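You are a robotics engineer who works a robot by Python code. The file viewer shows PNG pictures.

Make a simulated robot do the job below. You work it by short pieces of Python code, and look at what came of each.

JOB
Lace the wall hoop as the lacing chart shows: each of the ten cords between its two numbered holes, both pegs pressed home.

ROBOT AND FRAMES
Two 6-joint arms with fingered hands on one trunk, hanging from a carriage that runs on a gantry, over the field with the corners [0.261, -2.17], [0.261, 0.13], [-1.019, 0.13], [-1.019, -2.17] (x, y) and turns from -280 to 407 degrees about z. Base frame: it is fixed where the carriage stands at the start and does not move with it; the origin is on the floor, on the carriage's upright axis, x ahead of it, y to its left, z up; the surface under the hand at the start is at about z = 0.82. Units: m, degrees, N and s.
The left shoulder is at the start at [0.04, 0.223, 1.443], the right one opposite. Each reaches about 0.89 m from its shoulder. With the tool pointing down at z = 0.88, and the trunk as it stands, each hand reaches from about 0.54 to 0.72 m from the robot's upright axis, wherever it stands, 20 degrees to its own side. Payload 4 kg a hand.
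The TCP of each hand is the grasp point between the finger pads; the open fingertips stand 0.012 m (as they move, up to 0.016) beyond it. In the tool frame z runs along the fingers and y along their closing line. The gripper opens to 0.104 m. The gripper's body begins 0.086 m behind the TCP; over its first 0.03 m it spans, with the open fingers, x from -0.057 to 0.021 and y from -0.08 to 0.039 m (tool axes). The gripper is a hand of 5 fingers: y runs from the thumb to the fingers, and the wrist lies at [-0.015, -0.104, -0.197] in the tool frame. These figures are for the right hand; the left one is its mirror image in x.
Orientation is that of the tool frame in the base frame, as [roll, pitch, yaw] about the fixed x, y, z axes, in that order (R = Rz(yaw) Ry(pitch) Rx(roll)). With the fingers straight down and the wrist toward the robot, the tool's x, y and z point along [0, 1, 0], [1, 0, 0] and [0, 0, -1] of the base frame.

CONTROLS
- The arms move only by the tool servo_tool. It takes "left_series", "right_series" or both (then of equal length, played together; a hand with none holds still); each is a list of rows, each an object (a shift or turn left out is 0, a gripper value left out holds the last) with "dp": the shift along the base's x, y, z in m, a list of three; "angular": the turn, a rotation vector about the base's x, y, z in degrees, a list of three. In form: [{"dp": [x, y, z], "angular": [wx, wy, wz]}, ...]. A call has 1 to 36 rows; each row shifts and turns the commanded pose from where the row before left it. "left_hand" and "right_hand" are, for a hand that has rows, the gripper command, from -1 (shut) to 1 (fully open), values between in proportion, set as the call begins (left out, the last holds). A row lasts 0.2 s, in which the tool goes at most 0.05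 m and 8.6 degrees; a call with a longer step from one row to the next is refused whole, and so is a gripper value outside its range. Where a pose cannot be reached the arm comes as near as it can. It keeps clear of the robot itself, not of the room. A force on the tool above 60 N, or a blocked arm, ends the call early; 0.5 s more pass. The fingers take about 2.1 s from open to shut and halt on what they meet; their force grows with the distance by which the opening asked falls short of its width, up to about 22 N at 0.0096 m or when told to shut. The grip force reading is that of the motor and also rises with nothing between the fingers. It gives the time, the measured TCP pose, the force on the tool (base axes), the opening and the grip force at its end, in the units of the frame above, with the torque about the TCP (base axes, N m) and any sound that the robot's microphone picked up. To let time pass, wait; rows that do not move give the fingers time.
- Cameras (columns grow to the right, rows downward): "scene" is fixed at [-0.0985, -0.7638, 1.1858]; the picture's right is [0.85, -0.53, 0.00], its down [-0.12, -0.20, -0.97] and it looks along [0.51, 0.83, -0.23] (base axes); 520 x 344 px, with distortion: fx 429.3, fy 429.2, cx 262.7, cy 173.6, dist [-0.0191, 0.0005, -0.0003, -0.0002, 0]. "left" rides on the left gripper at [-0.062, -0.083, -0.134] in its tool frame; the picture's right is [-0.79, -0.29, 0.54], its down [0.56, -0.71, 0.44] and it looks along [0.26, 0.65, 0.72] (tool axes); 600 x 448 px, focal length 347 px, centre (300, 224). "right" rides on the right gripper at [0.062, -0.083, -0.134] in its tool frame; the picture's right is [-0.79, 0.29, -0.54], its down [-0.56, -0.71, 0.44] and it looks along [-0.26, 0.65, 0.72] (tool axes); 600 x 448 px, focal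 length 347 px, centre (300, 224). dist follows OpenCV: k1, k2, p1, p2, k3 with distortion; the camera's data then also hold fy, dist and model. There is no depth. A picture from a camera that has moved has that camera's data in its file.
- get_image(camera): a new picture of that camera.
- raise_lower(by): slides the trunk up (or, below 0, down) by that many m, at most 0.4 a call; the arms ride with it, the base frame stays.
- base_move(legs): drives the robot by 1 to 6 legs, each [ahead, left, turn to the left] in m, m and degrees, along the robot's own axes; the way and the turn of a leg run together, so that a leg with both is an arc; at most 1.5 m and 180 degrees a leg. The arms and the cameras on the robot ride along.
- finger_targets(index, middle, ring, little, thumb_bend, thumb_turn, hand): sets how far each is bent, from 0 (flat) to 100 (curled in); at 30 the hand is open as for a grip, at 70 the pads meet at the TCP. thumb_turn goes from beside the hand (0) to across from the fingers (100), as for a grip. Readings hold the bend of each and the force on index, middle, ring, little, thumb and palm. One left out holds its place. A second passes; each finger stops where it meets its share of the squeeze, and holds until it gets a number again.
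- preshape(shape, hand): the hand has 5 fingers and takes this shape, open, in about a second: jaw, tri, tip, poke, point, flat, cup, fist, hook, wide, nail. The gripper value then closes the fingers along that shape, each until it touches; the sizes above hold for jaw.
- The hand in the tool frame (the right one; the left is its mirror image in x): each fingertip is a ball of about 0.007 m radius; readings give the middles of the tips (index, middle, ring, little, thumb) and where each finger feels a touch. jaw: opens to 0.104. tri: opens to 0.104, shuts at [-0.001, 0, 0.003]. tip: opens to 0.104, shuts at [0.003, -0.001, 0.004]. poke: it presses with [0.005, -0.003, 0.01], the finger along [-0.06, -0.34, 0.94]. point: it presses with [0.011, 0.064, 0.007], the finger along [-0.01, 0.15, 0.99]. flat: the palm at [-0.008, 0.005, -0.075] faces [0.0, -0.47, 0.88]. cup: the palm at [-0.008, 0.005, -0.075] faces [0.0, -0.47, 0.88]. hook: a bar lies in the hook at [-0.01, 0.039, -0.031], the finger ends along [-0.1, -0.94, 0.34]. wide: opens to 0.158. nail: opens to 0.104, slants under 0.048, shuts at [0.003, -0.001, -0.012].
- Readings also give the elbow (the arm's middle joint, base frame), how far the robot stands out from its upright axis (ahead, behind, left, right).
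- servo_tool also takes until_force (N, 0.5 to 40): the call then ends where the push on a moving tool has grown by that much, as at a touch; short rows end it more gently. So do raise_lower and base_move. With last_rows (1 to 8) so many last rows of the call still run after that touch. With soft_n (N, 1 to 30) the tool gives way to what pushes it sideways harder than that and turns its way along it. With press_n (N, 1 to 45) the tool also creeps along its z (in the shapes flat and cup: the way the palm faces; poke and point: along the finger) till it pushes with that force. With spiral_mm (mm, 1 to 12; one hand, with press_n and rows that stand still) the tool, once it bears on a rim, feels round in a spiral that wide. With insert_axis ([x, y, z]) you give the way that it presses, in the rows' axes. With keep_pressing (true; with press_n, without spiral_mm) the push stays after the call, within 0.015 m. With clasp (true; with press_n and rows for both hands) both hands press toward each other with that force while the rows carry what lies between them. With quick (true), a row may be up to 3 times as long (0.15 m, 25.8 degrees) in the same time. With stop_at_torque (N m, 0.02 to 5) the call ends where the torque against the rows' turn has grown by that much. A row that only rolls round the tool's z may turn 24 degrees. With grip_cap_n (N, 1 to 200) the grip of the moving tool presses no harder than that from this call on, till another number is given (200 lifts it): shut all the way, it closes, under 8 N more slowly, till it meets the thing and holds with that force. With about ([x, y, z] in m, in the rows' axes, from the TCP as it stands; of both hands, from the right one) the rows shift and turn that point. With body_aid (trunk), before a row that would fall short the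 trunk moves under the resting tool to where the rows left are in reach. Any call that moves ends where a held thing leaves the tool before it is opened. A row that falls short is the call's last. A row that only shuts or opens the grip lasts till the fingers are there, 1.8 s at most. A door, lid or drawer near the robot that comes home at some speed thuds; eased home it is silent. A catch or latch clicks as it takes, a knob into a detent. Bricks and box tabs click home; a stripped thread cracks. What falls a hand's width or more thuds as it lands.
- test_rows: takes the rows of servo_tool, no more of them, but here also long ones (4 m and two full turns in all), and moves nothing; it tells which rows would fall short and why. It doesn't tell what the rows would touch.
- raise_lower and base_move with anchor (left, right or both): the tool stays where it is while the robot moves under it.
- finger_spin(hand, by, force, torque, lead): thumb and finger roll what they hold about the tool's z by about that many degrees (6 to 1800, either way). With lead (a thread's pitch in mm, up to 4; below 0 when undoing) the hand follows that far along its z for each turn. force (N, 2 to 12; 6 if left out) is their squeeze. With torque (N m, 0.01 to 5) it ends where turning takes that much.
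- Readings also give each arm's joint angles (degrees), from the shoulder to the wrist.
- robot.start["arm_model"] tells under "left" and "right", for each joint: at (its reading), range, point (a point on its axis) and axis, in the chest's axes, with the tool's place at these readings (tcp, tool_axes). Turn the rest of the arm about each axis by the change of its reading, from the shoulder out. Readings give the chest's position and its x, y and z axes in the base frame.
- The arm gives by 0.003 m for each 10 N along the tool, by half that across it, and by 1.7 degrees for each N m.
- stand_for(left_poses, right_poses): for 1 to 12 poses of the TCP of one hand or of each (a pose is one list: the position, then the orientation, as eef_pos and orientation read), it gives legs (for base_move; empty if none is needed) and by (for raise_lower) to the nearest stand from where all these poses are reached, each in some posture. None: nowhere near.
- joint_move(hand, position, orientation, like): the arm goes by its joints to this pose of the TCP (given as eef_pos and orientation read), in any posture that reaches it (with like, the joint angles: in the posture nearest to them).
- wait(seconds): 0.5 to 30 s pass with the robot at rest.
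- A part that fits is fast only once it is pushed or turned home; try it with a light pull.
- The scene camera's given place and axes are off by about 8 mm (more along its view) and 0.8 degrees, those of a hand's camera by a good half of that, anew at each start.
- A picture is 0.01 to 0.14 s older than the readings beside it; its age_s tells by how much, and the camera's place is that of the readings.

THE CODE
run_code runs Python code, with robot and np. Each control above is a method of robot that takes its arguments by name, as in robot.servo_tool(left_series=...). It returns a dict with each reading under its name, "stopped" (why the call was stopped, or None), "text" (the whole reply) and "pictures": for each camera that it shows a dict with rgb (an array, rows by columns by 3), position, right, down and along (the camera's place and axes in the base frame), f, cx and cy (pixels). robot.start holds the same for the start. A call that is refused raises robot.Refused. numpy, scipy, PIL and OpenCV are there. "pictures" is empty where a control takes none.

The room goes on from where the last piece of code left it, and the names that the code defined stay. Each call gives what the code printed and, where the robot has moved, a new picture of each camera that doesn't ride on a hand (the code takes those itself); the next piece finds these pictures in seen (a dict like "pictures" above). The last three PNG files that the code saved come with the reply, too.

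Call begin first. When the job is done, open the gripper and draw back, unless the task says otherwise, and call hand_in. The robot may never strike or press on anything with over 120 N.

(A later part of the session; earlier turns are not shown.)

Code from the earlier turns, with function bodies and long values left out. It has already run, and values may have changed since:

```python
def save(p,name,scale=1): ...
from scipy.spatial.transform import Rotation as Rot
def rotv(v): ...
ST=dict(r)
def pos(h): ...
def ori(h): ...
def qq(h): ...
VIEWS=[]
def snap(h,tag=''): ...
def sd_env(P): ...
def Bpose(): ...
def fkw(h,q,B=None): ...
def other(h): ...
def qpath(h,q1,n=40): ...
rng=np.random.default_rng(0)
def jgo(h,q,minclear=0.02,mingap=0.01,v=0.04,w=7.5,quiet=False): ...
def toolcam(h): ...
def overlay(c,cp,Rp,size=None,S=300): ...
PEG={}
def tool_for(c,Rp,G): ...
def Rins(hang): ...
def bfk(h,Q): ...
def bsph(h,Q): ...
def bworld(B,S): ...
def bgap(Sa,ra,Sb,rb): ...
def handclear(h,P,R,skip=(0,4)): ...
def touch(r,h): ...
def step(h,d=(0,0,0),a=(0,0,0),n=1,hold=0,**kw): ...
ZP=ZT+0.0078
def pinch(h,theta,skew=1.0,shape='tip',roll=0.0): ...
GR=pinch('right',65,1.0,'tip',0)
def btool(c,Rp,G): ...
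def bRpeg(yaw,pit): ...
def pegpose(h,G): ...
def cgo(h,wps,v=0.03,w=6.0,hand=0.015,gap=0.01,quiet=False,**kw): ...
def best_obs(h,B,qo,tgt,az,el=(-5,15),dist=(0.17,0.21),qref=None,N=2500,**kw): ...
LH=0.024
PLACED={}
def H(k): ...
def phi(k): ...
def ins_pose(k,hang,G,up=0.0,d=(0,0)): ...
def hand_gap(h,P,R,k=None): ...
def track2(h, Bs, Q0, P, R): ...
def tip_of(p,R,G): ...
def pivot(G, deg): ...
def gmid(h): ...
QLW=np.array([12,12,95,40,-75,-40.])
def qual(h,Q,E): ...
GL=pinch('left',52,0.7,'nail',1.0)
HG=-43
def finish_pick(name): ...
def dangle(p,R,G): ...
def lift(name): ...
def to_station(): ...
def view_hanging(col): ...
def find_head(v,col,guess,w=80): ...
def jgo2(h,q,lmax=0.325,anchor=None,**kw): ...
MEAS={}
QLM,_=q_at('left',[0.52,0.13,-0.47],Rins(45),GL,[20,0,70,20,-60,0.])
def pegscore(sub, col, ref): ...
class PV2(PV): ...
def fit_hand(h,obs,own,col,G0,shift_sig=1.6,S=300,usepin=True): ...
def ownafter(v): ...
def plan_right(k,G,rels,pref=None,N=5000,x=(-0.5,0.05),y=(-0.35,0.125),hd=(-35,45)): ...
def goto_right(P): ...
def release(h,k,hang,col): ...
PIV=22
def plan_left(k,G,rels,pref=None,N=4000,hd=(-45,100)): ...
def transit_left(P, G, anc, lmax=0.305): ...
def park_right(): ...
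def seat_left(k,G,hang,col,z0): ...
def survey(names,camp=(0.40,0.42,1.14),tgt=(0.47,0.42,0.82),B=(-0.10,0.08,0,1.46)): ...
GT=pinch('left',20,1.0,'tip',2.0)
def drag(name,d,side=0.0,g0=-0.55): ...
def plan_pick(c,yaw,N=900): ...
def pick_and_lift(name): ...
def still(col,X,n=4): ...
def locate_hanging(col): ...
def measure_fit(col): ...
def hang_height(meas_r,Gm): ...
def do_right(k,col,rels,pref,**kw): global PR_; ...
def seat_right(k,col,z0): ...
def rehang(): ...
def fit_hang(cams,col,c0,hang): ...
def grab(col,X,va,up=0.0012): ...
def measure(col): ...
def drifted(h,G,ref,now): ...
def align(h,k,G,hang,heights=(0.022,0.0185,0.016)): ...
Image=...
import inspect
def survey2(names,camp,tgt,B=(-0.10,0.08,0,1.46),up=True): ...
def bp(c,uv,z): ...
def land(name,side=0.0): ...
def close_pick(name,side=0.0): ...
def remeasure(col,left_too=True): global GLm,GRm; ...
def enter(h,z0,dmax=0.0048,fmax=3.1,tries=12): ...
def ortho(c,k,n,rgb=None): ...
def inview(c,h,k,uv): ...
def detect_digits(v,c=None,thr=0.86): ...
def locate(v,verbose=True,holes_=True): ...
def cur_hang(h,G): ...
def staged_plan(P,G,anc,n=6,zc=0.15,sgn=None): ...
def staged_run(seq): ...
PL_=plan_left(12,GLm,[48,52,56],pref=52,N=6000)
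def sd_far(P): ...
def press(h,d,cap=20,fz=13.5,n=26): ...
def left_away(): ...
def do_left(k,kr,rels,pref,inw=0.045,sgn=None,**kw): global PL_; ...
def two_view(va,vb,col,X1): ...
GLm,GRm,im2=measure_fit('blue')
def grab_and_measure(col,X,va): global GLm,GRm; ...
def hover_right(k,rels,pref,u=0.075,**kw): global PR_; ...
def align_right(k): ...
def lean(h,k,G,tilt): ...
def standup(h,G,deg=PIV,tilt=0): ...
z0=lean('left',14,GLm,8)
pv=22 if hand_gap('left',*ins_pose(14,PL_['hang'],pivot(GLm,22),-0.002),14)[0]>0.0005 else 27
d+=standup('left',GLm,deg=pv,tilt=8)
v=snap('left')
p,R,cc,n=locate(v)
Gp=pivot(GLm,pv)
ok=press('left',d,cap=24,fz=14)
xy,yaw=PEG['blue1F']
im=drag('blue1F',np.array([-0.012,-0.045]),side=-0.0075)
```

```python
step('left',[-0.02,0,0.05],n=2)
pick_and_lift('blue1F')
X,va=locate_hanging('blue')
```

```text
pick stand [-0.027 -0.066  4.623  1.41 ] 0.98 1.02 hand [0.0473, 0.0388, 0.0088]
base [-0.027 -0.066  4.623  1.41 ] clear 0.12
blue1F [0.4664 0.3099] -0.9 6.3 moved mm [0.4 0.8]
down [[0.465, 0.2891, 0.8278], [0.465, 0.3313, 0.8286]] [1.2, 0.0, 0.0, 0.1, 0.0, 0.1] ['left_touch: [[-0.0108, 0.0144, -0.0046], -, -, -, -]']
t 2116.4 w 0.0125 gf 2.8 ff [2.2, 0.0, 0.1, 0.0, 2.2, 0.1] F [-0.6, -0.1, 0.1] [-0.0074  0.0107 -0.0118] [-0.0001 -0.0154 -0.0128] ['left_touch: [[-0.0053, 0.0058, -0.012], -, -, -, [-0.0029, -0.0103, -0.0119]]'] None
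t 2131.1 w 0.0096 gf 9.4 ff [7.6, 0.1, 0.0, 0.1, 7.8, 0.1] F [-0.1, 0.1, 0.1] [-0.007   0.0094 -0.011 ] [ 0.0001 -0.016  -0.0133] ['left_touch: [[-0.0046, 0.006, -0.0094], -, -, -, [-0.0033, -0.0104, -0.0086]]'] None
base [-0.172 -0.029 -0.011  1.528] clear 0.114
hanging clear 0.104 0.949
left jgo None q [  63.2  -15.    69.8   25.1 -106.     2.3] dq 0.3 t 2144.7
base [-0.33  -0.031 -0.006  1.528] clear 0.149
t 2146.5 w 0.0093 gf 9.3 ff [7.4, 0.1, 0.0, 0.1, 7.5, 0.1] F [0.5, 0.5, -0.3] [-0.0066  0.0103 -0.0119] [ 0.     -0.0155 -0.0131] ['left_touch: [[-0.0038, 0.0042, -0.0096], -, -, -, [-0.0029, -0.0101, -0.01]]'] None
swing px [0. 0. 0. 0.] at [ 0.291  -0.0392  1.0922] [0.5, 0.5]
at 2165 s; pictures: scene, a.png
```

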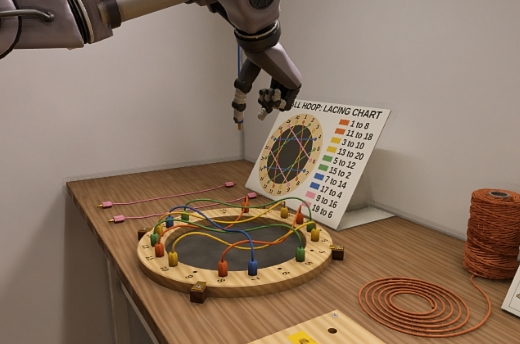

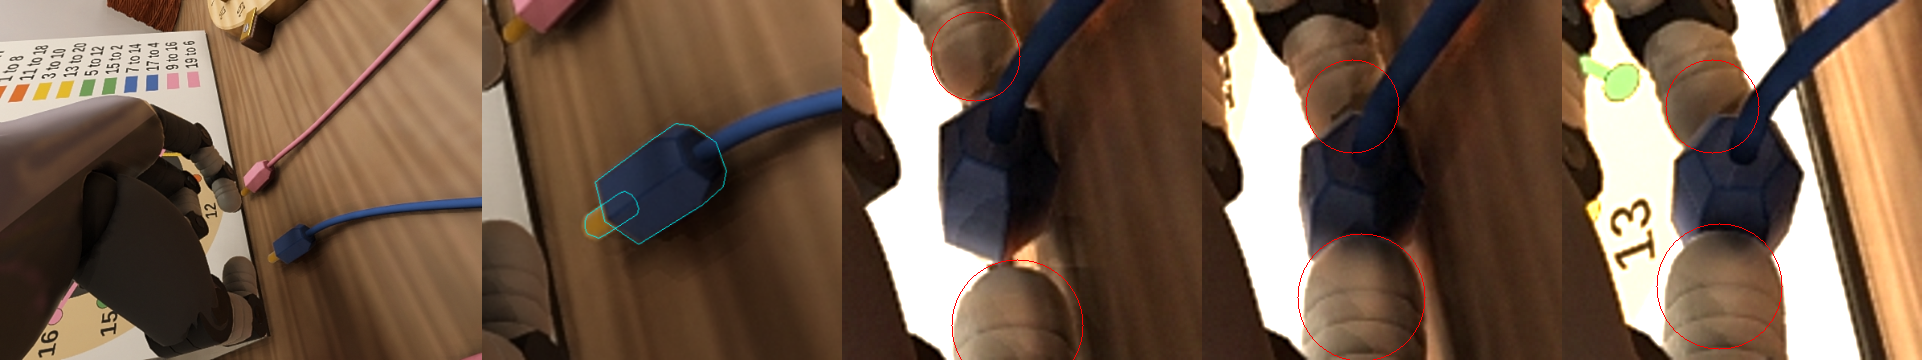

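```python
grab_and_measure('blue',X,va)
for r in (-30,-15,0,10,20,30): print('R4',r,(np.array(hand_gap('right',*ins_pose(4,phi(4)+r,GRm,0),4))*1000).round())
for r in (15,30,45,60): print('L17',r,(np.array(hand_gap('left',*ins_pose(17,phi(17)+r,GLm,0.0095),17))*1000).round(),(np.array(hand_gap('left',*ins_pose(17,phi(17)+r,pivot(GLm,22),0),17))*1000).round())
```

```text
height 1.0904 seen 1.0922
hang fit [1.1 1.4 0. ] 9.8 flat off 24
centre by [ 0.5 -0.2 -0.2] flat off 26
t 2175.4 w 0.0078 gf 14.3 ff [14.5, 0.0, 0.0, 0.1, 14.4, 0.0] F [0.16, -0.1, 0.01] [0.0061 0.012  0.0047] [-0.0008 -0.0119  0.0032] ['right_touch: [[0.0052, 0.0076, 0.0037], -, -, -, [0.0004, -0.0072, 0.0029]]'] None
left in hand: d [-0.4  2.6 -2.3] tip [-0.5  2.6  0.1] tilt [-5.3  0. ] roll 37 shifts [ 2.6  3.  -1.7  2.3] score [8.8, 12.1, 4.6]
right in hand: d [-0.   0.1  1.4] tip [-0.   0.   0.9] tilt [ 1.  -0.1] roll 23 shifts [-2.4  1.5 -0.2  2.6] score [7.6, 9.0, 3.4]
tips above hoop when home [0.0115 0.012 ]
R4 -30 [13.  6. 78.]
R4 -15 [14.  5. 83.]
R4 0 [11.  7. 79.]
R4 10 [11.  6. 79.]
R4 20 [11.  2. 81.]
R4 30 [11.  2. 85.]
L17 15 [  1.  13. 134.] [  7.  11. 133.]
L17 30 [  2.  22. 140.] [  7.  20. 137.]
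L17 45 [  1.  27. 147.] [  7.  27. 143.]
L17 60 [ -1.  32. 153.] [  5.  32. 149.]
at 2213 s; pictures: scene, b.png
```

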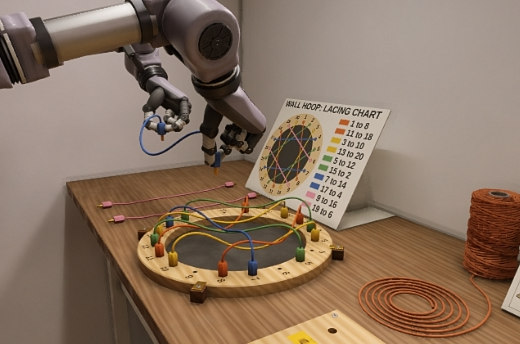

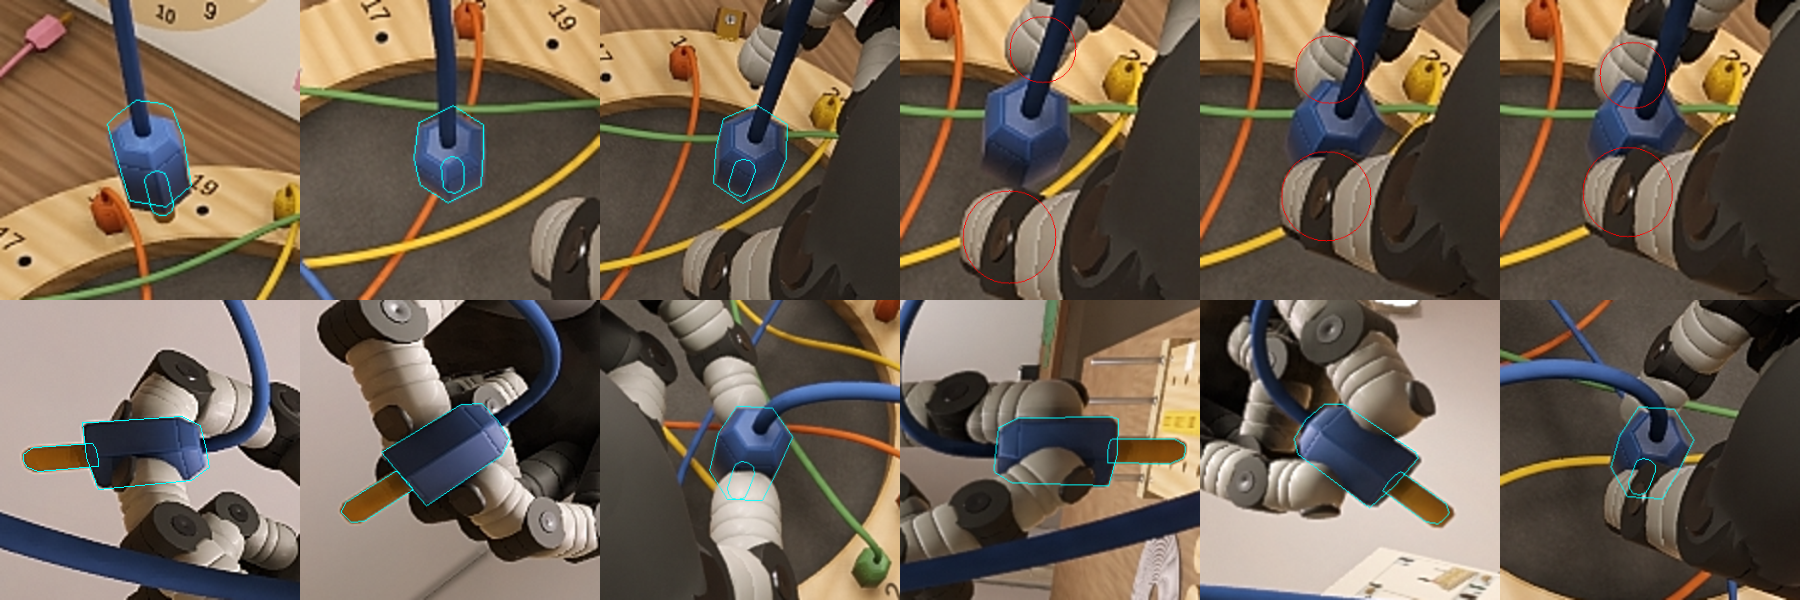

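```python
src=inspect.getsource(release).replace("-0.52","RELG"); exec(src); RELG=-0.56
vs=hover_right(4,[0,5],3,N=8000)
```

```text
right plan 4 B [-0.194 -0.076  2.24   1.43 ] rel 5.0 scores 0.94 1.03 qR [ 29.  -5.  54.  30. -63. -25.] qL [ 25.  -2.  82.  44. -96. -15.] gaps [11.  8. 79.] n 2641
base [-0.193 -0.074  2.258  1.431] clear 0.114
at 2221 s; pictures: scene, a.png
```

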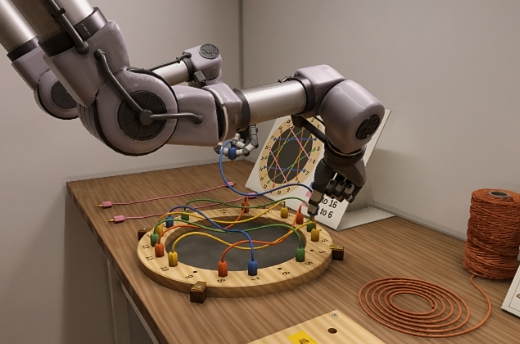

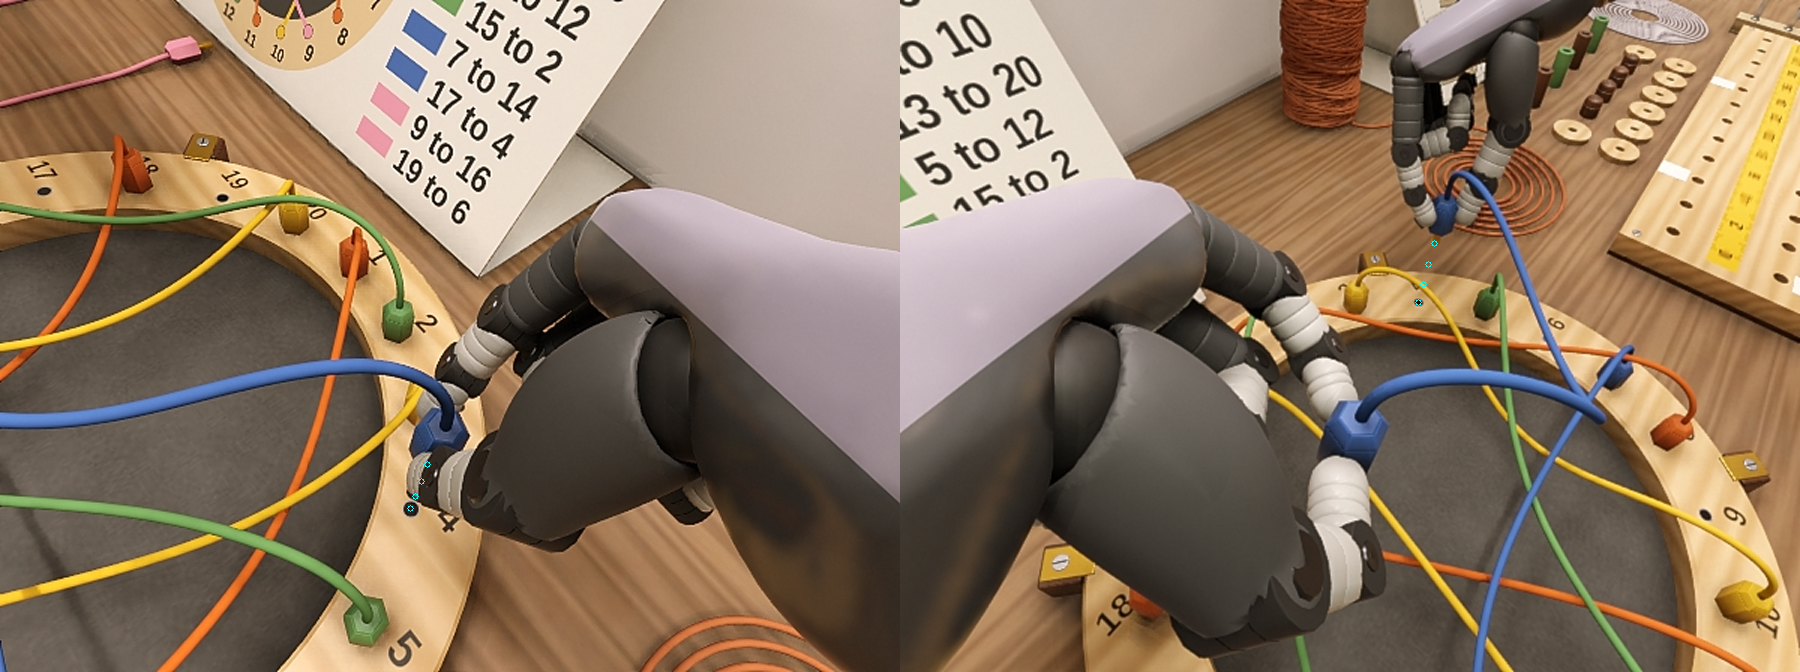

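```python
z0=align_right(4)
```

```text
drift px [0.7 0. ] ncc 0.79 side mm 0.06 pivot deg 0.6
  tip over hole 4 [-1.5 -0.6  8.5] marks 1 reading [-2.  -0.8  7.5]
  tip over hole 4 [-0.2 -0.4  4.9] marks 1 reading [-0.2 -1.1  4.2]
  tip over hole 4 [ 0.1 -0.   1.4] marks 2 reading [ 0.8 -0.2  1.4]
[14.9, 0.1, 0.1, 0.0, 15.0, 0.0] [-0.6, -1.2, -0.7]
at 2225 s; pictures: scene, a.png
```

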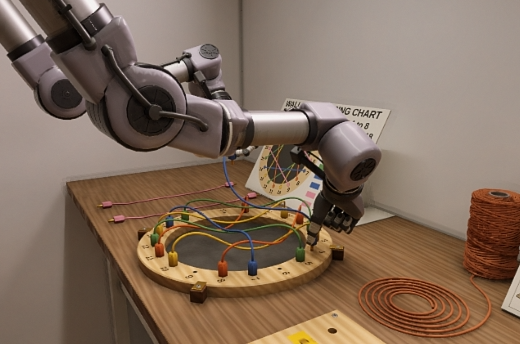

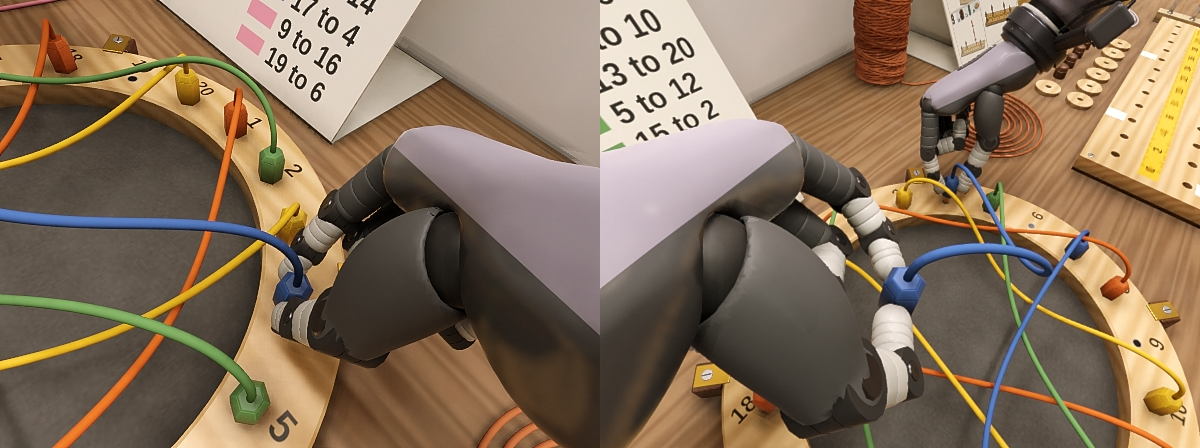

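```python
ok=seat_right(4,'blue',z0); print(ok,PLACED)
```

```text
enter [0. 0.] 3.0:[-0.4, 0.2, 1.5] 4.2:[-0.5, 0.6, 3.0] 4.8:[-0.2, 0.0, 2.2] [14.6, 0.0, 0.0, 0.0, 14.5, 0.0]
  press 5.9:2.7/0.7 6.8:4.0/1.2 8.0:5.2/1.3 7.8:6.0/1.3 8.3:6.7/1.0 11.1:6.3/1.1 11.6:5.7/0.5 12.3:6.4/0.5 SNAP 14.0:5.9/0.3 14.1:7.7/1.2 14.3:9.0/1.2 14.2:11.5/2.0 [21.6, 0.0, 0.0, 0.1, 23.4, 0.1] side shift [-2.9  0.1]
  released None None [0.6, 0.0, -0.8] {}
True {8: 'orange', 1: 'orange', 11: 'orange', 18: 'orange', 10: 'yellow', 3: 'yellow', 13: 'yellow', 20: 'yellow', 5: 'green', 12: 'green', 2: 'green', 15: 'green', 7: 'blue', 14: 'blue', 4: 'blue'}
at 2245 s; pictures: scene, b.png
```

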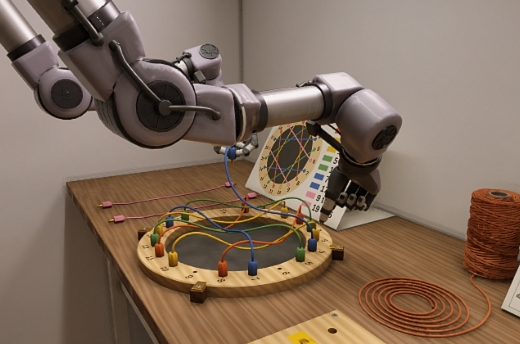

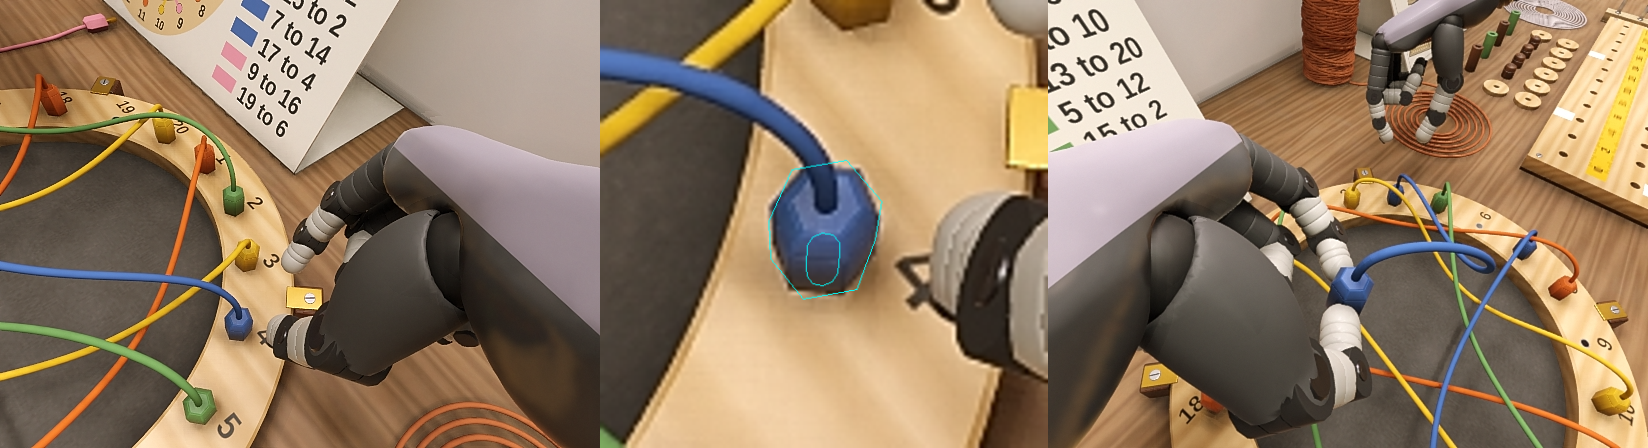

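```python
RELG=-0.52
z0=do_left(17,4,[20,25,30,38],25,N=8000); print(ST['left_finger forces'],ST['left_contact_force'])
```

```text
left plan 17 B [-0.187 -0.07  -3.99   1.452] rel 25.0 score 0.93 q [  3.   8.  78.  44. -41.  14.] [  4.  -1.  78.   6. -44.  23.] gaps [  2.  17. 135.]
transit margin 0.013 xtaz
  drift unknown 0.25
  tip over hole 17 [-0.9  0.1  9.1] marks 1 reading [-0.3  0.9  8.6]
  tip over hole 17 [0.1 0.3 5. ] marks 1 reading [ 1.  -0.2  6.3]
  tip over hole 17 [-0.4  0.6  0.8] marks 1 reading [-0.   0.9  1.4]
[7.2, 0.0, 0.1, 0.1, 7.3, 0.0] [-0.3, -0.3, 1.1]
at 2261 s; pictures: scene, a.png
```

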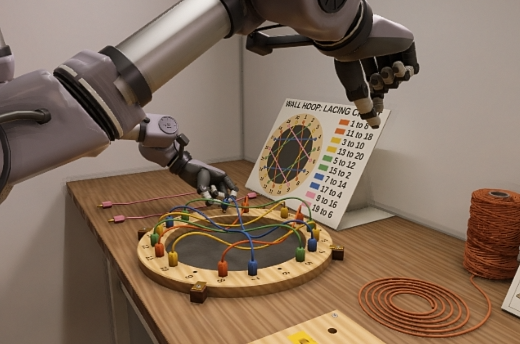

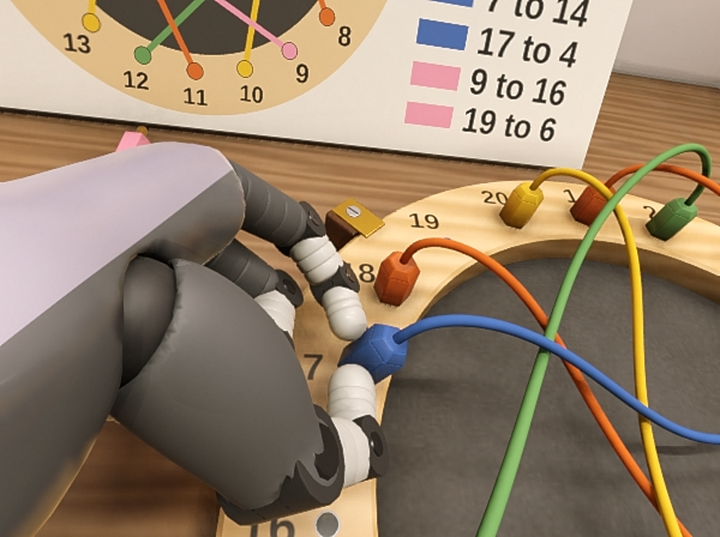

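```python
step('left',[0.003,-0.012,0.035],n=4,hold=2); v=snap('left'); tc=dict(toolcam('left'),rgb=v['rgb']); print(touch(ST,'left'),ST['left_finger forces'],ST['left_fingertips'][0],ST['left_fingertips'][4])
old=[x for x in VIEWS[-12:] if x['h']=='left']
Image.fromarray(np.vstack([np.hstack([overlay(tc,*pivot(GLm,a),S=300) for a in (-25,-35,-45,-55,-65)]),np.hstack([overlay(dict(toolcam('left'),rgb=x['rgb']),*GLm,S=300) for x in [MEAS['l'][2]]+old[:4]])])).save('a.png'); print([x['i'] for x in old])
```

```text
['left_touch: [[-0.0022, 0.005, -0.0059], -, -, -, [-0.0017, -0.0101, -0.0049]]'] [7.2, 0.0, 0.1, 0.0, 7.2, 0.1] [-0.0069, 0.0091, -0.0119] [-0.0007, -0.0157, -0.014]
[372, 376, 378, 379, 380, 381, 382]
at 2262 s; pictures: scene, a.png
```

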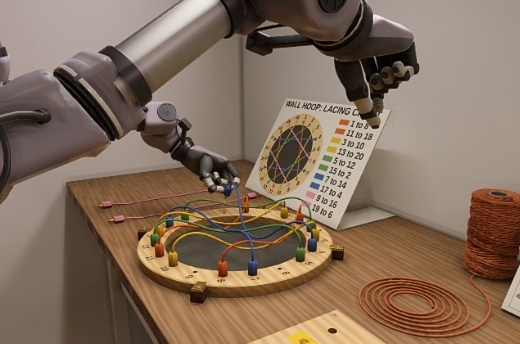

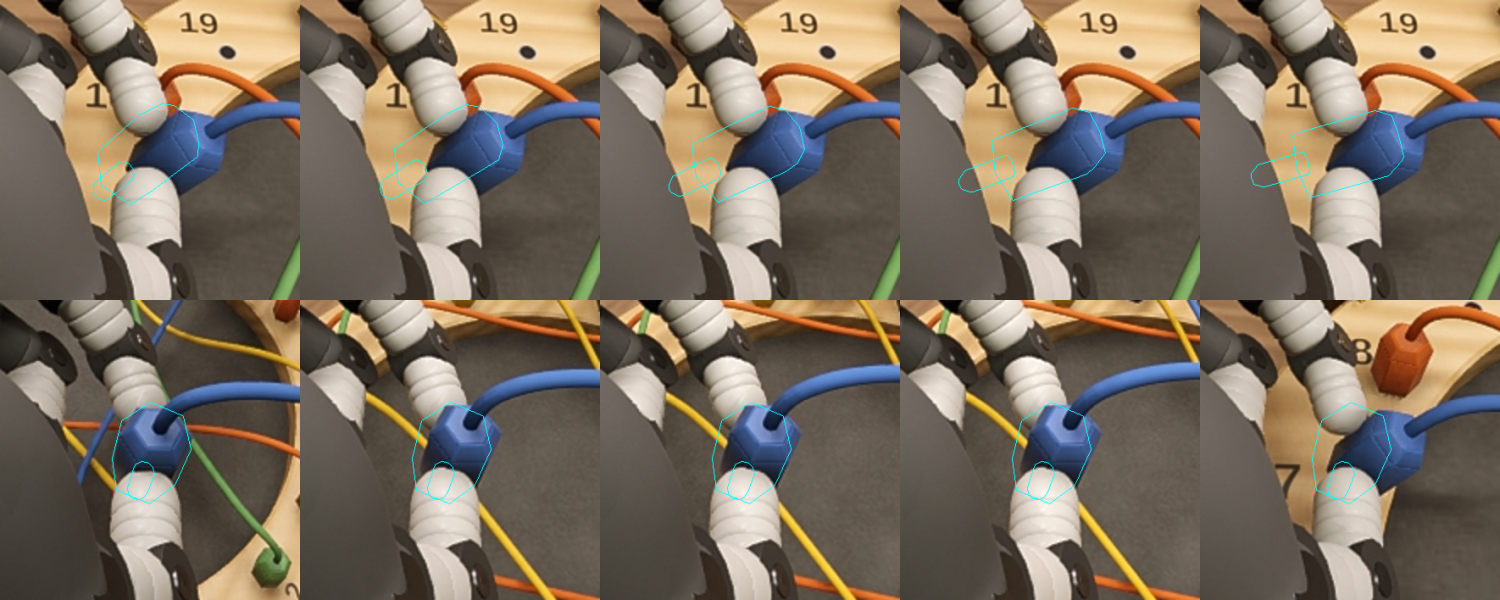

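```python
tgt=pegpose('left',GLm)[0]+[0,-0.004,-0.008]; print(tgt,Bpose())
qs=[]
for az in [(185,225),(240,290)]:
    try: qs.append(best_obs('right',Bpose(),qq('left'),tgt,az=az,el=(5,32),dist=(0.17,0.24),N=4000))
    except Exception as e: print(az,e)
for q in qs: print(qpath('right',q)[1:], fkw('right',q)[0])
```

```text
[0.3343 0.1066 0.8958] [-0.1858 -0.0703 -3.9566  1.4519]
(185, 225) 'NoneType' object is not subscriptable
(240, 290) 'NoneType' object is not subscriptable
at 2262 s; pictures: none, as the robot has not moved
```

```python
def view_search(h,tgt,N=150000,dmax=0.36,elmax=35,envc=0.06,lo=(-40,-8,20,-120,-110,-150),hi=(70,60,130,120,-20,150)):
    B=Bpose(); tc=toolcam(h); Rw=rotv([0,0,B[2]]); Q=rng.uniform(lo,hi,(N,6)); p,R,_,_=bfk(h,Q)
    pw=bworld(B,(p+R@tc['position'])[:,None])[:,0]; RR=Rw@R; d=tgt-pw; dist=np.linalg.norm(d,axis=1); z=(d*(RR@tc['along'])).sum(1)
    u=300+347*(d*(RR@tc['right'])).sum(1)/z; w=224+347*(d*(RR@tc['down'])).sum(1)/z; el=np.degrees(np.arcsin(-d[:,2]/dist)); az=np.degrees(np.arctan2(-d[:,1],-d[:,0]))%360
    uu=u if h=='right' else 600-u
    ok=(z>0.1)&(dist<dmax)&(el<elmax)&(w>50)&(w<400)&(uu>50)&((uu<240)|((w<100)&(uu<450))); Q,dist,el,az,u,w=[x[ok] for x in (Q,dist,el,az,u,w)]
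    S,r=bsph(h,Q); So,ro=bsph(other(h),qq(other(h))[None]); sq=qual(h,Q,np.zeros(len(Q)))
    ok=((sd_env(bworld(B,S))-r).min(1)>envc)&(bgap(S,r,So,ro)>0.04)&(sq>0.3)
    return dict(Q=Q[ok],d=dist[ok],el=el[ok],az=az[ok],u=u[ok],w=w[ok],sq=sq[ok])
O=view_search('right',tgt); print(len(O['Q']))
for i in np.argsort(O['d'])[:25]: print(O['Q'][i].round(),O['d'][i].round(3),O['el'][i].round(),O['az'][i].round(),O['u'][i].round(),O['w'][i].round(),O['sq'][i].round(2))
```

```text
9
[  18.   -4.   63.   99.  -86. -132.] 0.326 10.0 250.0 88.0 333.0 1.03
[  30.   -5.   45.   77. -100.   90.] 0.337 18.0 279.0 213.0 112.0 0.8
[ 44.  -8.  32.  64. -72. -75.] 0.341 27.0 265.0 165.0 209.0 0.4
[  17.   -2.   69.   89.  -63. -148.] 0.35 7.0 260.0 148.0 51.0 1.14
[ 24.  -8.  63.  63. -79. -71.] 0.353 22.0 253.0 233.0 216.0 0.8
[ 17.  -5.  69.  67. -56. -36.] 0.354 25.0 256.0 65.0 291.0 0.91
[  37.   -6.   48.   75.  -81. -146.] 0.358 16.0 272.0 167.0 126.0 0.93
[ 20.  -6.  73.  67. -67. -75.] 0.359 22.0 255.0 109.0 201.0 0.9
[ 32.  -5.  48.  78. -76. -47.] 0.36 28.0 261.0 216.0 315.0 0.9
at 2262 s; pictures: none, as the robot has not moved
```

```python
print(GR)
G0=pivot(GLm,-25); G0=(G0[0]+np.array([-0.002,0,0.006]),G0[1])
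Gs,im=fit_hand('left',[],v,'blue',G0,S=448); Image.fromarray(im).save('a.png'); print(Gs)
print('pivot vs GL',np.degrees(np.arctan2(Gs[1][:,0]@GL[1][:,2],Gs[1][:,0]@GL[1][:,0])))
```

```text
(array([0.0036, 0.    , 0.0035]), array([[-0.4106,  0.2371, -0.8805],
       [ 0.1002,  0.9715,  0.2149],
       [ 0.9063,  0.    , -0.4226]]))
left in hand: d [ 3.8 -3.7 -8.6] tip [  3.2  -7.1 -13. ] tilt [ 9.7 -7.6] roll 29 shifts [] score [6.9]
(array([-0.0075,  0.001 ,  0.0043]), array([[ 0.8143,  0.2696,  0.514 ],
       [ 0.2659, -0.9605,  0.0826],
       [ 0.516 ,  0.0694, -0.8538]]))
pivot vs GL 20.54455948268114
at 2262 s; pictures: a.png
```

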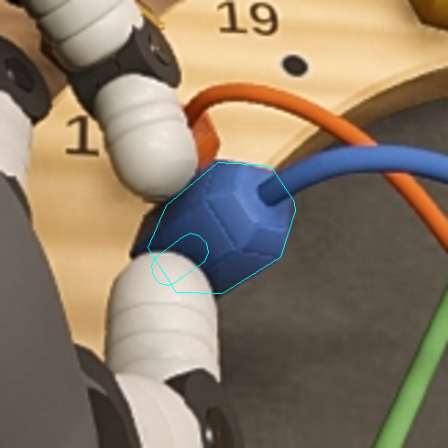

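```python
Gs=pivot(GL,-28); Gs=(GL[0]+np.array([-0.003,-0.001,0.008]),Gs[1])
def GP(th):
    g,Rg=pinch('right',th); return g-0.021*Rg[:,0],Rg
N=6000; res=[]
for th in (15,30,45):
    Bs=np.c_[rng.uniform(-0.45,-0.18,N),rng.uniform(-0.15,0.10,N),rng.uniform(-15,25,N),rng.uniform(1.30,1.50,N)]
    c=np.c_[rng.uniform(0.25,0.33,N),rng.uniform(-0.05,0.04,N),rng.uniform(0.99,1.03,N)]; hl=rng.uniform(45,100,N); hr=rng.uniform(200,280,N)
    RL=bRpeg(hl,np.full(N,90.)); RR=bRpeg(hr,np.full(N,90.))
    PL=[btool(c,RL,Gs),btool(c,RL,GL)]; sl,QL_=track2('left',Bs,np.tile(QLM,(N,1)),[p[0] for p in PL],[p[1] for p in PL])
    p1,R1=btool(c,RR,GP(th)); sr,QR_=track2('right',Bs,np.tile([20,5,70,20,-50,60.],(N,1)),[p1-0.07*R1[:,:,2],p1],[R1,R1])
    if QL_ is None or QR_ is None: continue
    s=np.minimum(sl,sr); i=np.where(s>0.4)[0]; SR,rR=bsph('right',QR_[1][i]); g=np.full(len(i),9.)
    for Q in QL_:
        SL,rL=bsph('left',Q[i]); g=np.minimum(g,bgap(SL,rL,SR,rR))
    e=(sd_env(bworld(Bs[i],SR))-rR).min(1)
    sc=np.minimum.reduce([s[i],e/0.09,0.6+g/0.008])-0.2*np.linalg.norm((Bs[i]-Bpose())*[1,1,0.006,0.3],axis=1)
    for j in np.argsort(-sc)[:4]:
        k=i[j]; res.append((sc[j],th,Bs[k],c[k],hl[k],hr[k],QL_[0][k],QR_[0][k],QR_[1][k]))
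        print(th,sc[j].round(2),Bs[k].round(2),c[k].round(3),round(hl[k]),round(hr[k]),'gap',(g[j]*1000).round(1),'env',e[j].round(3),QL_[0][k].round(),QR_[1][k].round())
```

```text
at 2262 s; pictures: none, as the robot has not moved
```

```python
print(QL_ is None,QR_ is None,(sl>0.4).sum(),(sr>0.4).sum())
print(R1[0].round(2),hr[0]); print('standard right hang',HG)
for th in (0,15,30,45,65):
  for lo,hi in [(150,200),(200,240),(240,280),(280,320),(320,360)]:
    N=1500; Bs=np.c_[rng.uniform(-0.5,-0.1,N),rng.uniform(-0.3,0.12,N),rng.uniform(-30,40,N),rng.uniform(1.25,1.53,N)]; c=np.tile([0.29,0,1.01],(N,1)); hr=rng.uniform(lo,hi,N)
    p1,R1=btool(c,bRpeg(hr,np.full(N,90.)),GP(th)); sr,QR_=track2('right',Bs,np.tile([20,5,70,0,-50,0.],(N,1)),[p1],[R1])
    print(th,lo,(sr>0.5).sum(),R1[0][:,2].round(2),end=' | ')
  print()
```

```text
False False 67 925
[[ 0.59  0.69  0.41]
 [ 0.42 -0.7   0.57]
 [ 0.69 -0.17 -0.71]] 234.16678915283273
standard right hang -43
0 150 0 [ 0.99  0.17 -0.  ] | 0 200 14 [ 0.81  0.58 -0.  ] | 0 240 290 [-0.02  1.   -0.  ] | 0 280 372 [-0.51  0.86 -0.  ] | 0 320 98 [-0.95  0.3  -0.  ] | 
15 150 5 [ 0.91  0.31 -0.26] | 15 200 67 [ 0.7   0.67 -0.26] | 15 240 298 [ 0.28  0.93 -0.26] | 15 280 425 [-0.68  0.68 -0.26] | 15 320 138 [-0.83  0.49 -0.26] | 
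30 150 26 [ 0.86 -0.07 -0.5 ] | 30 200 126 [ 0.53  0.68 -0.5 ] | 30 240 353 [-0.09  0.86 -0.5 ] | 30 280 427 [-0.28  0.82 -0.5 ] | 30 320 218 [-0.86  0.1  -0.5 ] | 
45 150 36 [ 0.71  0.05 -0.71] | 45 200 143 [ 0.66  0.25 -0.71] | 45 240 307 [ 0.07  0.7  -0.71] | 45 280 422 [-0.18  0.68 -0.71] | 45 320 224 [-0.66  0.24 -0.71] | 
65 150 45 [ 0.41  0.12 -0.91] | 65 200 144 [ 0.3   0.29 -0.91] | 65 240 255 [ 0.12  0.41 -0.91] | 65 280 333 [-0.14  0.4  -0.91] | 65 320 304 [-0.37  0.21 -0.91] |
at 2262 s; pictures: none, as the robot has not moved
```

```python
N=9000; res=[]; Gh=(0.5*(Gs[0]+GL[0]),pivot(GL,-14)[1])
for th in (15,30,45):
    Bs=np.c_[rng.uniform(-0.45,-0.15,N),rng.uniform(-0.15,0.10,N),rng.uniform(-15,25,N),rng.uniform(1.30,1.52,N)]
    c=np.c_[rng.uniform(0.25,0.33,N),rng.uniform(-0.05,0.04,N),rng.uniform(0.99,1.03,N)]; hl=rng.uniform(45,100,N); dr=rng.uniform(140,220,N); tl=rng.uniform(8,28,N)
    RL=bRpeg(hl,90-tl); RR=RL@Rot.from_euler('x',-dr[:,None],degrees=True).as_matrix()
    PL=[btool(c,RL,g_) for g_ in (Gs,Gh,GL)]; sl,QL_=track2('left',Bs,np.tile(QLM,(N,1)),[p[0] for p in PL],[p[1] for p in PL])
    p1,R1=btool(c,RR,GP(th)); sr,QR_=track2('right',Bs,np.tile([20,5,70,0,-50,0.],(N,1)),[p1-0.07*R1[:,:,2],p1],[R1,R1])
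    s=np.minimum(sl,sr); i=np.where(s>0.4)[0]; print(th,(sl>0.4).sum(),(sr>0.4).sum(),len(i))
    if not len(i): continue
    SR,rR=bsph('right',QR_[1][i]); g=np.full(len(i),9.)
    for Q in QL_:
        SL,rL=bsph('left',Q[i]); g=np.minimum(g,bgap(SL,rL,SR,rR))
    e=(sd_env(bworld(Bs[i],SR))-rR).min(1)
    sc=np.minimum.reduce([s[i],e/0.09,0.6+g/0.008])-0.2*np.linalg.norm((Bs[i]-Bpose())*[1,1,0.006,0.3],axis=1)
    for j in np.argsort(-sc)[:4]:
        k=i[j]; res.append(dict(sc=sc[j],th=th,B=Bs[k],c=c[k],RL=RL[k],dr=dr[k],qL=QL_[0][k],qR0=QR_[0][k],qR=QR_[1][k]))
        print(th,sc[j].round(2),Bs[k].round(2),c[k].round(3),round(hl[k]),round(dr[k]),round(tl[k]),'Rz',R1[k][:,2].round(2),'gap',(g[j]*1000).round(1),'env',e[j].round(3),QL_[0][k].round(),QR_[1][k].round())
```

```text
15 1173 1808 17
15 0.59 [-0.33 -0.14  5.89  1.37] [0.301 0.006 1.006] 61 209 23 Rz [0.02 1.   0.1 ] gap 5.8 env 0.06 [ 49.  -1.  50.  46. -84. -10.] [ 31. -11.  48.  98. -41. -15.]
15 0.54 [-0.36  0.01 -5.04  1.39] [0.303 0.005 1.017] 58 200 15 Rz [ 0.22  0.97 -0.02] gap 4.8 env 0.099 [ 52.  -2.  40.  51. -75.  -6.] [ 29. -11.  56.  76. -39.   7.]
15 0.51 [-0.36 -0.12 -2.1   1.3 ] [ 0.315 -0.045  1.007] 62 214 15 Rz [-0.08  1.   -0.05] gap 5.2 env 0.067 [ 51.   2.  55.  53. -85.   4.] [ 40. -13.  51.  71. -52.  10.]
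15 0.51 [-0.3  -0.04 -5.99  1.44] [ 0.309 -0.044  1.009] 51 207 17 Rz [0.22 0.97 0.  ] gap 5.5 env 0.087 [ 43.  -2.  48.  51. -78. -12.] [ 25.  -9.  50.  92. -41. -13.]
30 1124 2351 16
30 0.52 [-0.44 -0.06 -5.2   1.31] [ 0.278 -0.048  1.012] 70 201 18 Rz [ 0.02  0.97 -0.23] gap 4.8 env 0.109 [ 52.  -2.  55.  42. -75.  12.] [ 47. -13.  46.  59. -50.  16.]
30 0.51 [-0.33 -0.04  2.27  1.42] [0.329 0.027 1.012] 75 208 8 Rz [-0.17  0.91 -0.38] gap 4.4 env 0.125 [ 44.  -3.  46.  54. -66.   0.] [ 40.  -9.  44.  57. -53.   5.]
30 0.5 [-0.37 -0.06  1.11  1.33] [0.279 0.015 1.008] 79 206 8 Rz [-0.22  0.9  -0.38] gap 4.5 env 0.126 [ 37.  -2.  74.  48. -76.  20.] [ 39. -13.  61.  47. -65.  19.]
30 0.49 [-0.36 -0.08 -1.24  1.33] [ 0.286 -0.006  0.992] 64 217 23 Rz [-0.11  0.98 -0.19] gap 2.6 env 0.098 [ 42.  -1.  68.  42. -84.   5.] [ 36. -13.  54.  68. -53.   1.]
45 1152 2215 5
45 0.44 [ -0.41   0.08 -11.52   1.42] [ 0.267 -0.008  0.995] 69 197 12 Rz [ 0.1   0.83 -0.56] gap 2.3 env 0.126 [ 43.  -3.  47.  49. -59.   5.] [ 43. -14.  41.  39. -46.  11.]
45 0.44 [-0.41 -0.08  2.1   1.38] [0.281 0.037 1.022] 77 209 22 Rz [-0.14  0.89 -0.42] gap -0.9 env 0.146 [ 47.  -1.  55.  40. -72.   6.] [ 50. -14.  34.  57. -46.  -1.]
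45 0.41 [-0.43  0.   -9.56  1.41] [ 0.253 -0.019  1.01 ] 60 208 27 Rz [ 0.16  0.92 -0.35] gap -0.3 env 0.13 [ 46.  -2.  49.  39. -70.  -3.] [ 43. -14.  35.  67. -39.  -9.]
45 0.38 [-0.36 -0.   -5.6   1.34] [0.326 0.01  0.997] 64 211 28 Rz [ 0.06  0.94 -0.34] gap -1.3 env 0.117 [ 47.  -4.  59.  34. -78.   5.] [ 40. -14.  52.  55. -48.   5.]
at 2262 s; pictures: none, as the robot has not moved
```

```python
N=40000; res=[]; anc=H(4)+[0,0,LH]
for th in (15,30):
    Bs=np.c_[rng.uniform(-0.55,-0.15,N),rng.uniform(-0.25,0.12,N),rng.uniform(-25,25,N),rng.uniform(1.28,1.50,N)]
    c=np.c_[rng.uniform(0.17,0.33,N),rng.uniform(-0.13,0.03,N),rng.uniform(0.99,1.02,N)]; hl=Bs[:,2]+rng.uniform(35,90,N); dr=rng.uniform(170,225,N); tl=rng.uniform(5,28,N)
    u=anc-c; L=np.linalg.norm(u,axis=1); u[:,2]=0; u/=np.linalg.norm(u,axis=1)[:,None]; azA=np.degrees(np.arctan2(u[:,1],u[:,0]))%360
    loc=np.einsum('nij,nj->ni',Rot.from_euler('z',-Bs[:,2:3],degrees=True).as_matrix(),c-np.c_[Bs[:,:2],0*L])
    ok=(L<0.26)&(azA-(hl+dr)>50)&(loc[:,0]>0.52)&(loc[:,0]<0.74)&(abs(loc[:,1]-0.05)<0.17); Bs,c,hl,dr,tl,u,azA=[x[ok] for x in (Bs,c,hl,dr,tl,u,azA)]; n=len(Bs)
    RL=bRpeg(hl,90-tl); RR=RL@Rot.from_euler('x',-dr[:,None],degrees=True).as_matrix()
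    PL=[btool(c,RL,g_) for g_ in (Gs,Gh,GL)]; sl,QL_=track2('left',Bs,np.tile(QLM,(n,1)),[p[0] for p in PL],[p[1] for p in PL])
    p1,R1=btool(c,RR,GP(th)); sr,QR_=track2('right',Bs,np.tile([20,5,70,0,-50,0.],(n,1)),[p1-0.07*R1[:,:,2],p1],[R1,R1])
    s=np.minimum(sl,sr); i=np.where(s>0.35)[0]; print(th,n,(sl>0.4).sum(),(sr>0.4).sum(),len(i))
    if not len(i): continue
    SR,rR=bsph('right',QR_[1][i]); g=np.full(len(i),9.)
    for Q in QL_:
        SL,rL=bsph('left',Q[i]); g=np.minimum(g,bgap(SL,rL,SR,rR))
    e=(sd_env(bworld(Bs[i],SR))-rR).min(1)
    sc=np.minimum.reduce([s[i],e/0.10,0.5+g/0.008])-0.1*np.linalg.norm((Bs[i]-Bpose())*[1,1,0.006,0.3],axis=1)
    for j in np.argsort(-sc)[:4]:
        k=i[j]; res.append(dict(sc=sc[j],th=th,B=Bs[k],c=c[k],RL=RL[k],dr=dr[k],qL=QL_[0][k],qR0=QR_[0][k],qR=QR_[1][k]))
        print(th,sc[j].round(2),Bs[k].round(2),c[k].round(3),round(hl[k]),round(dr[k]),round(tl[k]),'azA',round(azA[k]),'Rz',R1[k][:,2].round(2),'gap',(g[j]*1000).round(1),'env',e[j].round(3),QL_[0][k].round(),QR_[1][k].round())
```

```text
15 6763 1525 844 47
15 0.59 [ -0.46   0.05 -12.2    1.32] [ 0.206 -0.027  0.998] 49 214 7 azA 322 Rz [ 0.13  0.98 -0.15] gap 5.2 env 0.086 [ 55.   1.  42.  59. -82.  -1.] [ 35. -12.  61.  59. -55.  20.]
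15 0.58 [ -0.43   0.11 -17.12   1.32] [ 0.254 -0.02   1.002] 55 196 16 azA 312 Rz [0.33 0.94 0.01] gap 4.4 env 0.084 [ 50.  -1.  54.  46. -76.   8.] [ 40. -12.  47.  76. -43.  10.]
15 0.55 [ -0.23   0.04 -20.76   1.5 ] [ 0.307 -0.085  1.002] 35 216 11 azA 313 Rz [ 0.34  0.94 -0.11] gap 4.6 env 0.082 [ 34.   1.  49.  59. -79. -18.] [ 22. -10.  47.  88. -46. -18.]
15 0.5 [ -0.35   0.03 -17.35   1.35] [ 0.285 -0.069  0.995] 47 215 14 azA 316 Rz [ 0.16  0.99 -0.06] gap 5.2 env 0.063 [ 42.   2.  62.  53. -83.   3.] [ 36. -12.  48.  76. -53.   1.]
30 6900 1589 1046 32
30 0.54 [ -0.41   0.1  -24.21   1.35] [ 0.243 -0.095  1.002] 43 218 13 azA 334 Rz [ 0.21  0.92 -0.34] gap 2.2 env 0.096 [ 51.   1.  44.  54. -76.  -1.] [ 48. -12.  37.  62. -53.   1.]
30 0.53 [-0.41 -0.11 -1.58  1.29] [ 0.302 -0.097  1.002] 72 197 6 azA 320 Rz [ 0.03  0.91 -0.4 ] gap 4.4 env 0.099 [ 58.  -3.  41.  53. -70.  10.] [ 43. -13.  61.  36. -57.  33.]
30 0.47 [-0.44 -0.1  -1.08  1.36] [ 0.195 -0.053  0.999] 57 221 20 azA 330 Rz [-0.05  0.97 -0.25] gap 0.4 env 0.086 [ 46.  -3.  56.  46. -84.  -4.] [ 30. -11.  62.  63. -53.   5.]
30 0.47 [ -0.47  -0.02 -15.58   1.39] [ 0.187 -0.123  1.002] 54 208 11 azA 349 Rz [ 0.17  0.92 -0.35] gap 4.4 env 0.095 [ 45.   1.  48.  55. -73.  -1.] [ 37. -14.  50.  53. -49.  10.]
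at 2262 s; pictures: none, as the robot has not moved
```

```python
RG=res[0]; print(RG)
def pegcheck():
    v=snap('left'); print(touch(ST,'left'),ST['left_finger forces']); return overlay(dict(toolcam('left'),rgb=v['rgb']),*GLm,S=300)
out=[pegcheck()]
cgo('left',[tool_for(np.array([0.335,0.085,0.945]),Rins(95),GL),tool_for(np.array([0.335,0.02,0.995]),Rins(80),GL)],v=0.008,w=2,quiet=True); out.append(pegcheck())
c_,seq=staged_plan(dict(B=RG['B'],hang=49,qup=RG['qL']),GL,anc,n=3,zc=0.16)
for qn,Bn in seq: print(qn.round(),Bn.round(3))
Image.fromarray(np.hstack(out)).save('a.png')
```

```text
{'sc': np.float64(0.5935536663713349), 'th': 15, 'B': array([ -0.4565,   0.0502, -12.204 ,   1.3171]), 'c': array([ 0.2062, -0.0265,  0.9984]), 'RL': array([[ 0.0855, -0.753 ,  0.6524],
       [ 0.0978,  0.658 ,  0.7467],
       [-0.9915,  0.    ,  0.1299]]), 'dr': np.float64(214.31300235308706), 'qL': array([ 54.8816,   0.6481,  41.5319,  58.7887, -81.9615,  -1.4198]), 'qR0': array([ 34.7578,  -4.3028,  65.0034,  65.1418, -59.2402,  21.9534]), 'qR': array([ 34.9292, -11.7704,  61.404 ,  59.4294, -54.65  ,  20.2181])}
['left_touch: [[-0.0022, 0.005, -0.0059], -, -, -, [-0.0017, -0.0101, -0.0049]]'] [7.2, 0.0, 0.1, 0.0, 7.2, 0.1]
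['left_touch: [[-0.0021, 0.005, -0.006], -, -, -, [-0.0016, -0.0101, -0.0047]]'] [7.3, 0.0, 0.1, 0.0, 7.0, 0.0]
staged: turn -31 margins [0.007 0.144 0.062 0.053 0.292 0.004]
[ 20. -11.  86.  19. -70.  16.] [ -0.305  -0.083 -11.384   1.407]
[ 34.   0.  73.  33. -74.  12.] [ -0.396  -0.043 -14.229   1.362]
[ 41.  -1.  70.  36. -83.   5.] [ -0.456   0.05  -12.204   1.317]
[ 55.   1.  42.  59. -82.  -1.] [ -0.456   0.05  -12.204   1.317]
at 2268 s; pictures: scene, a.png
```

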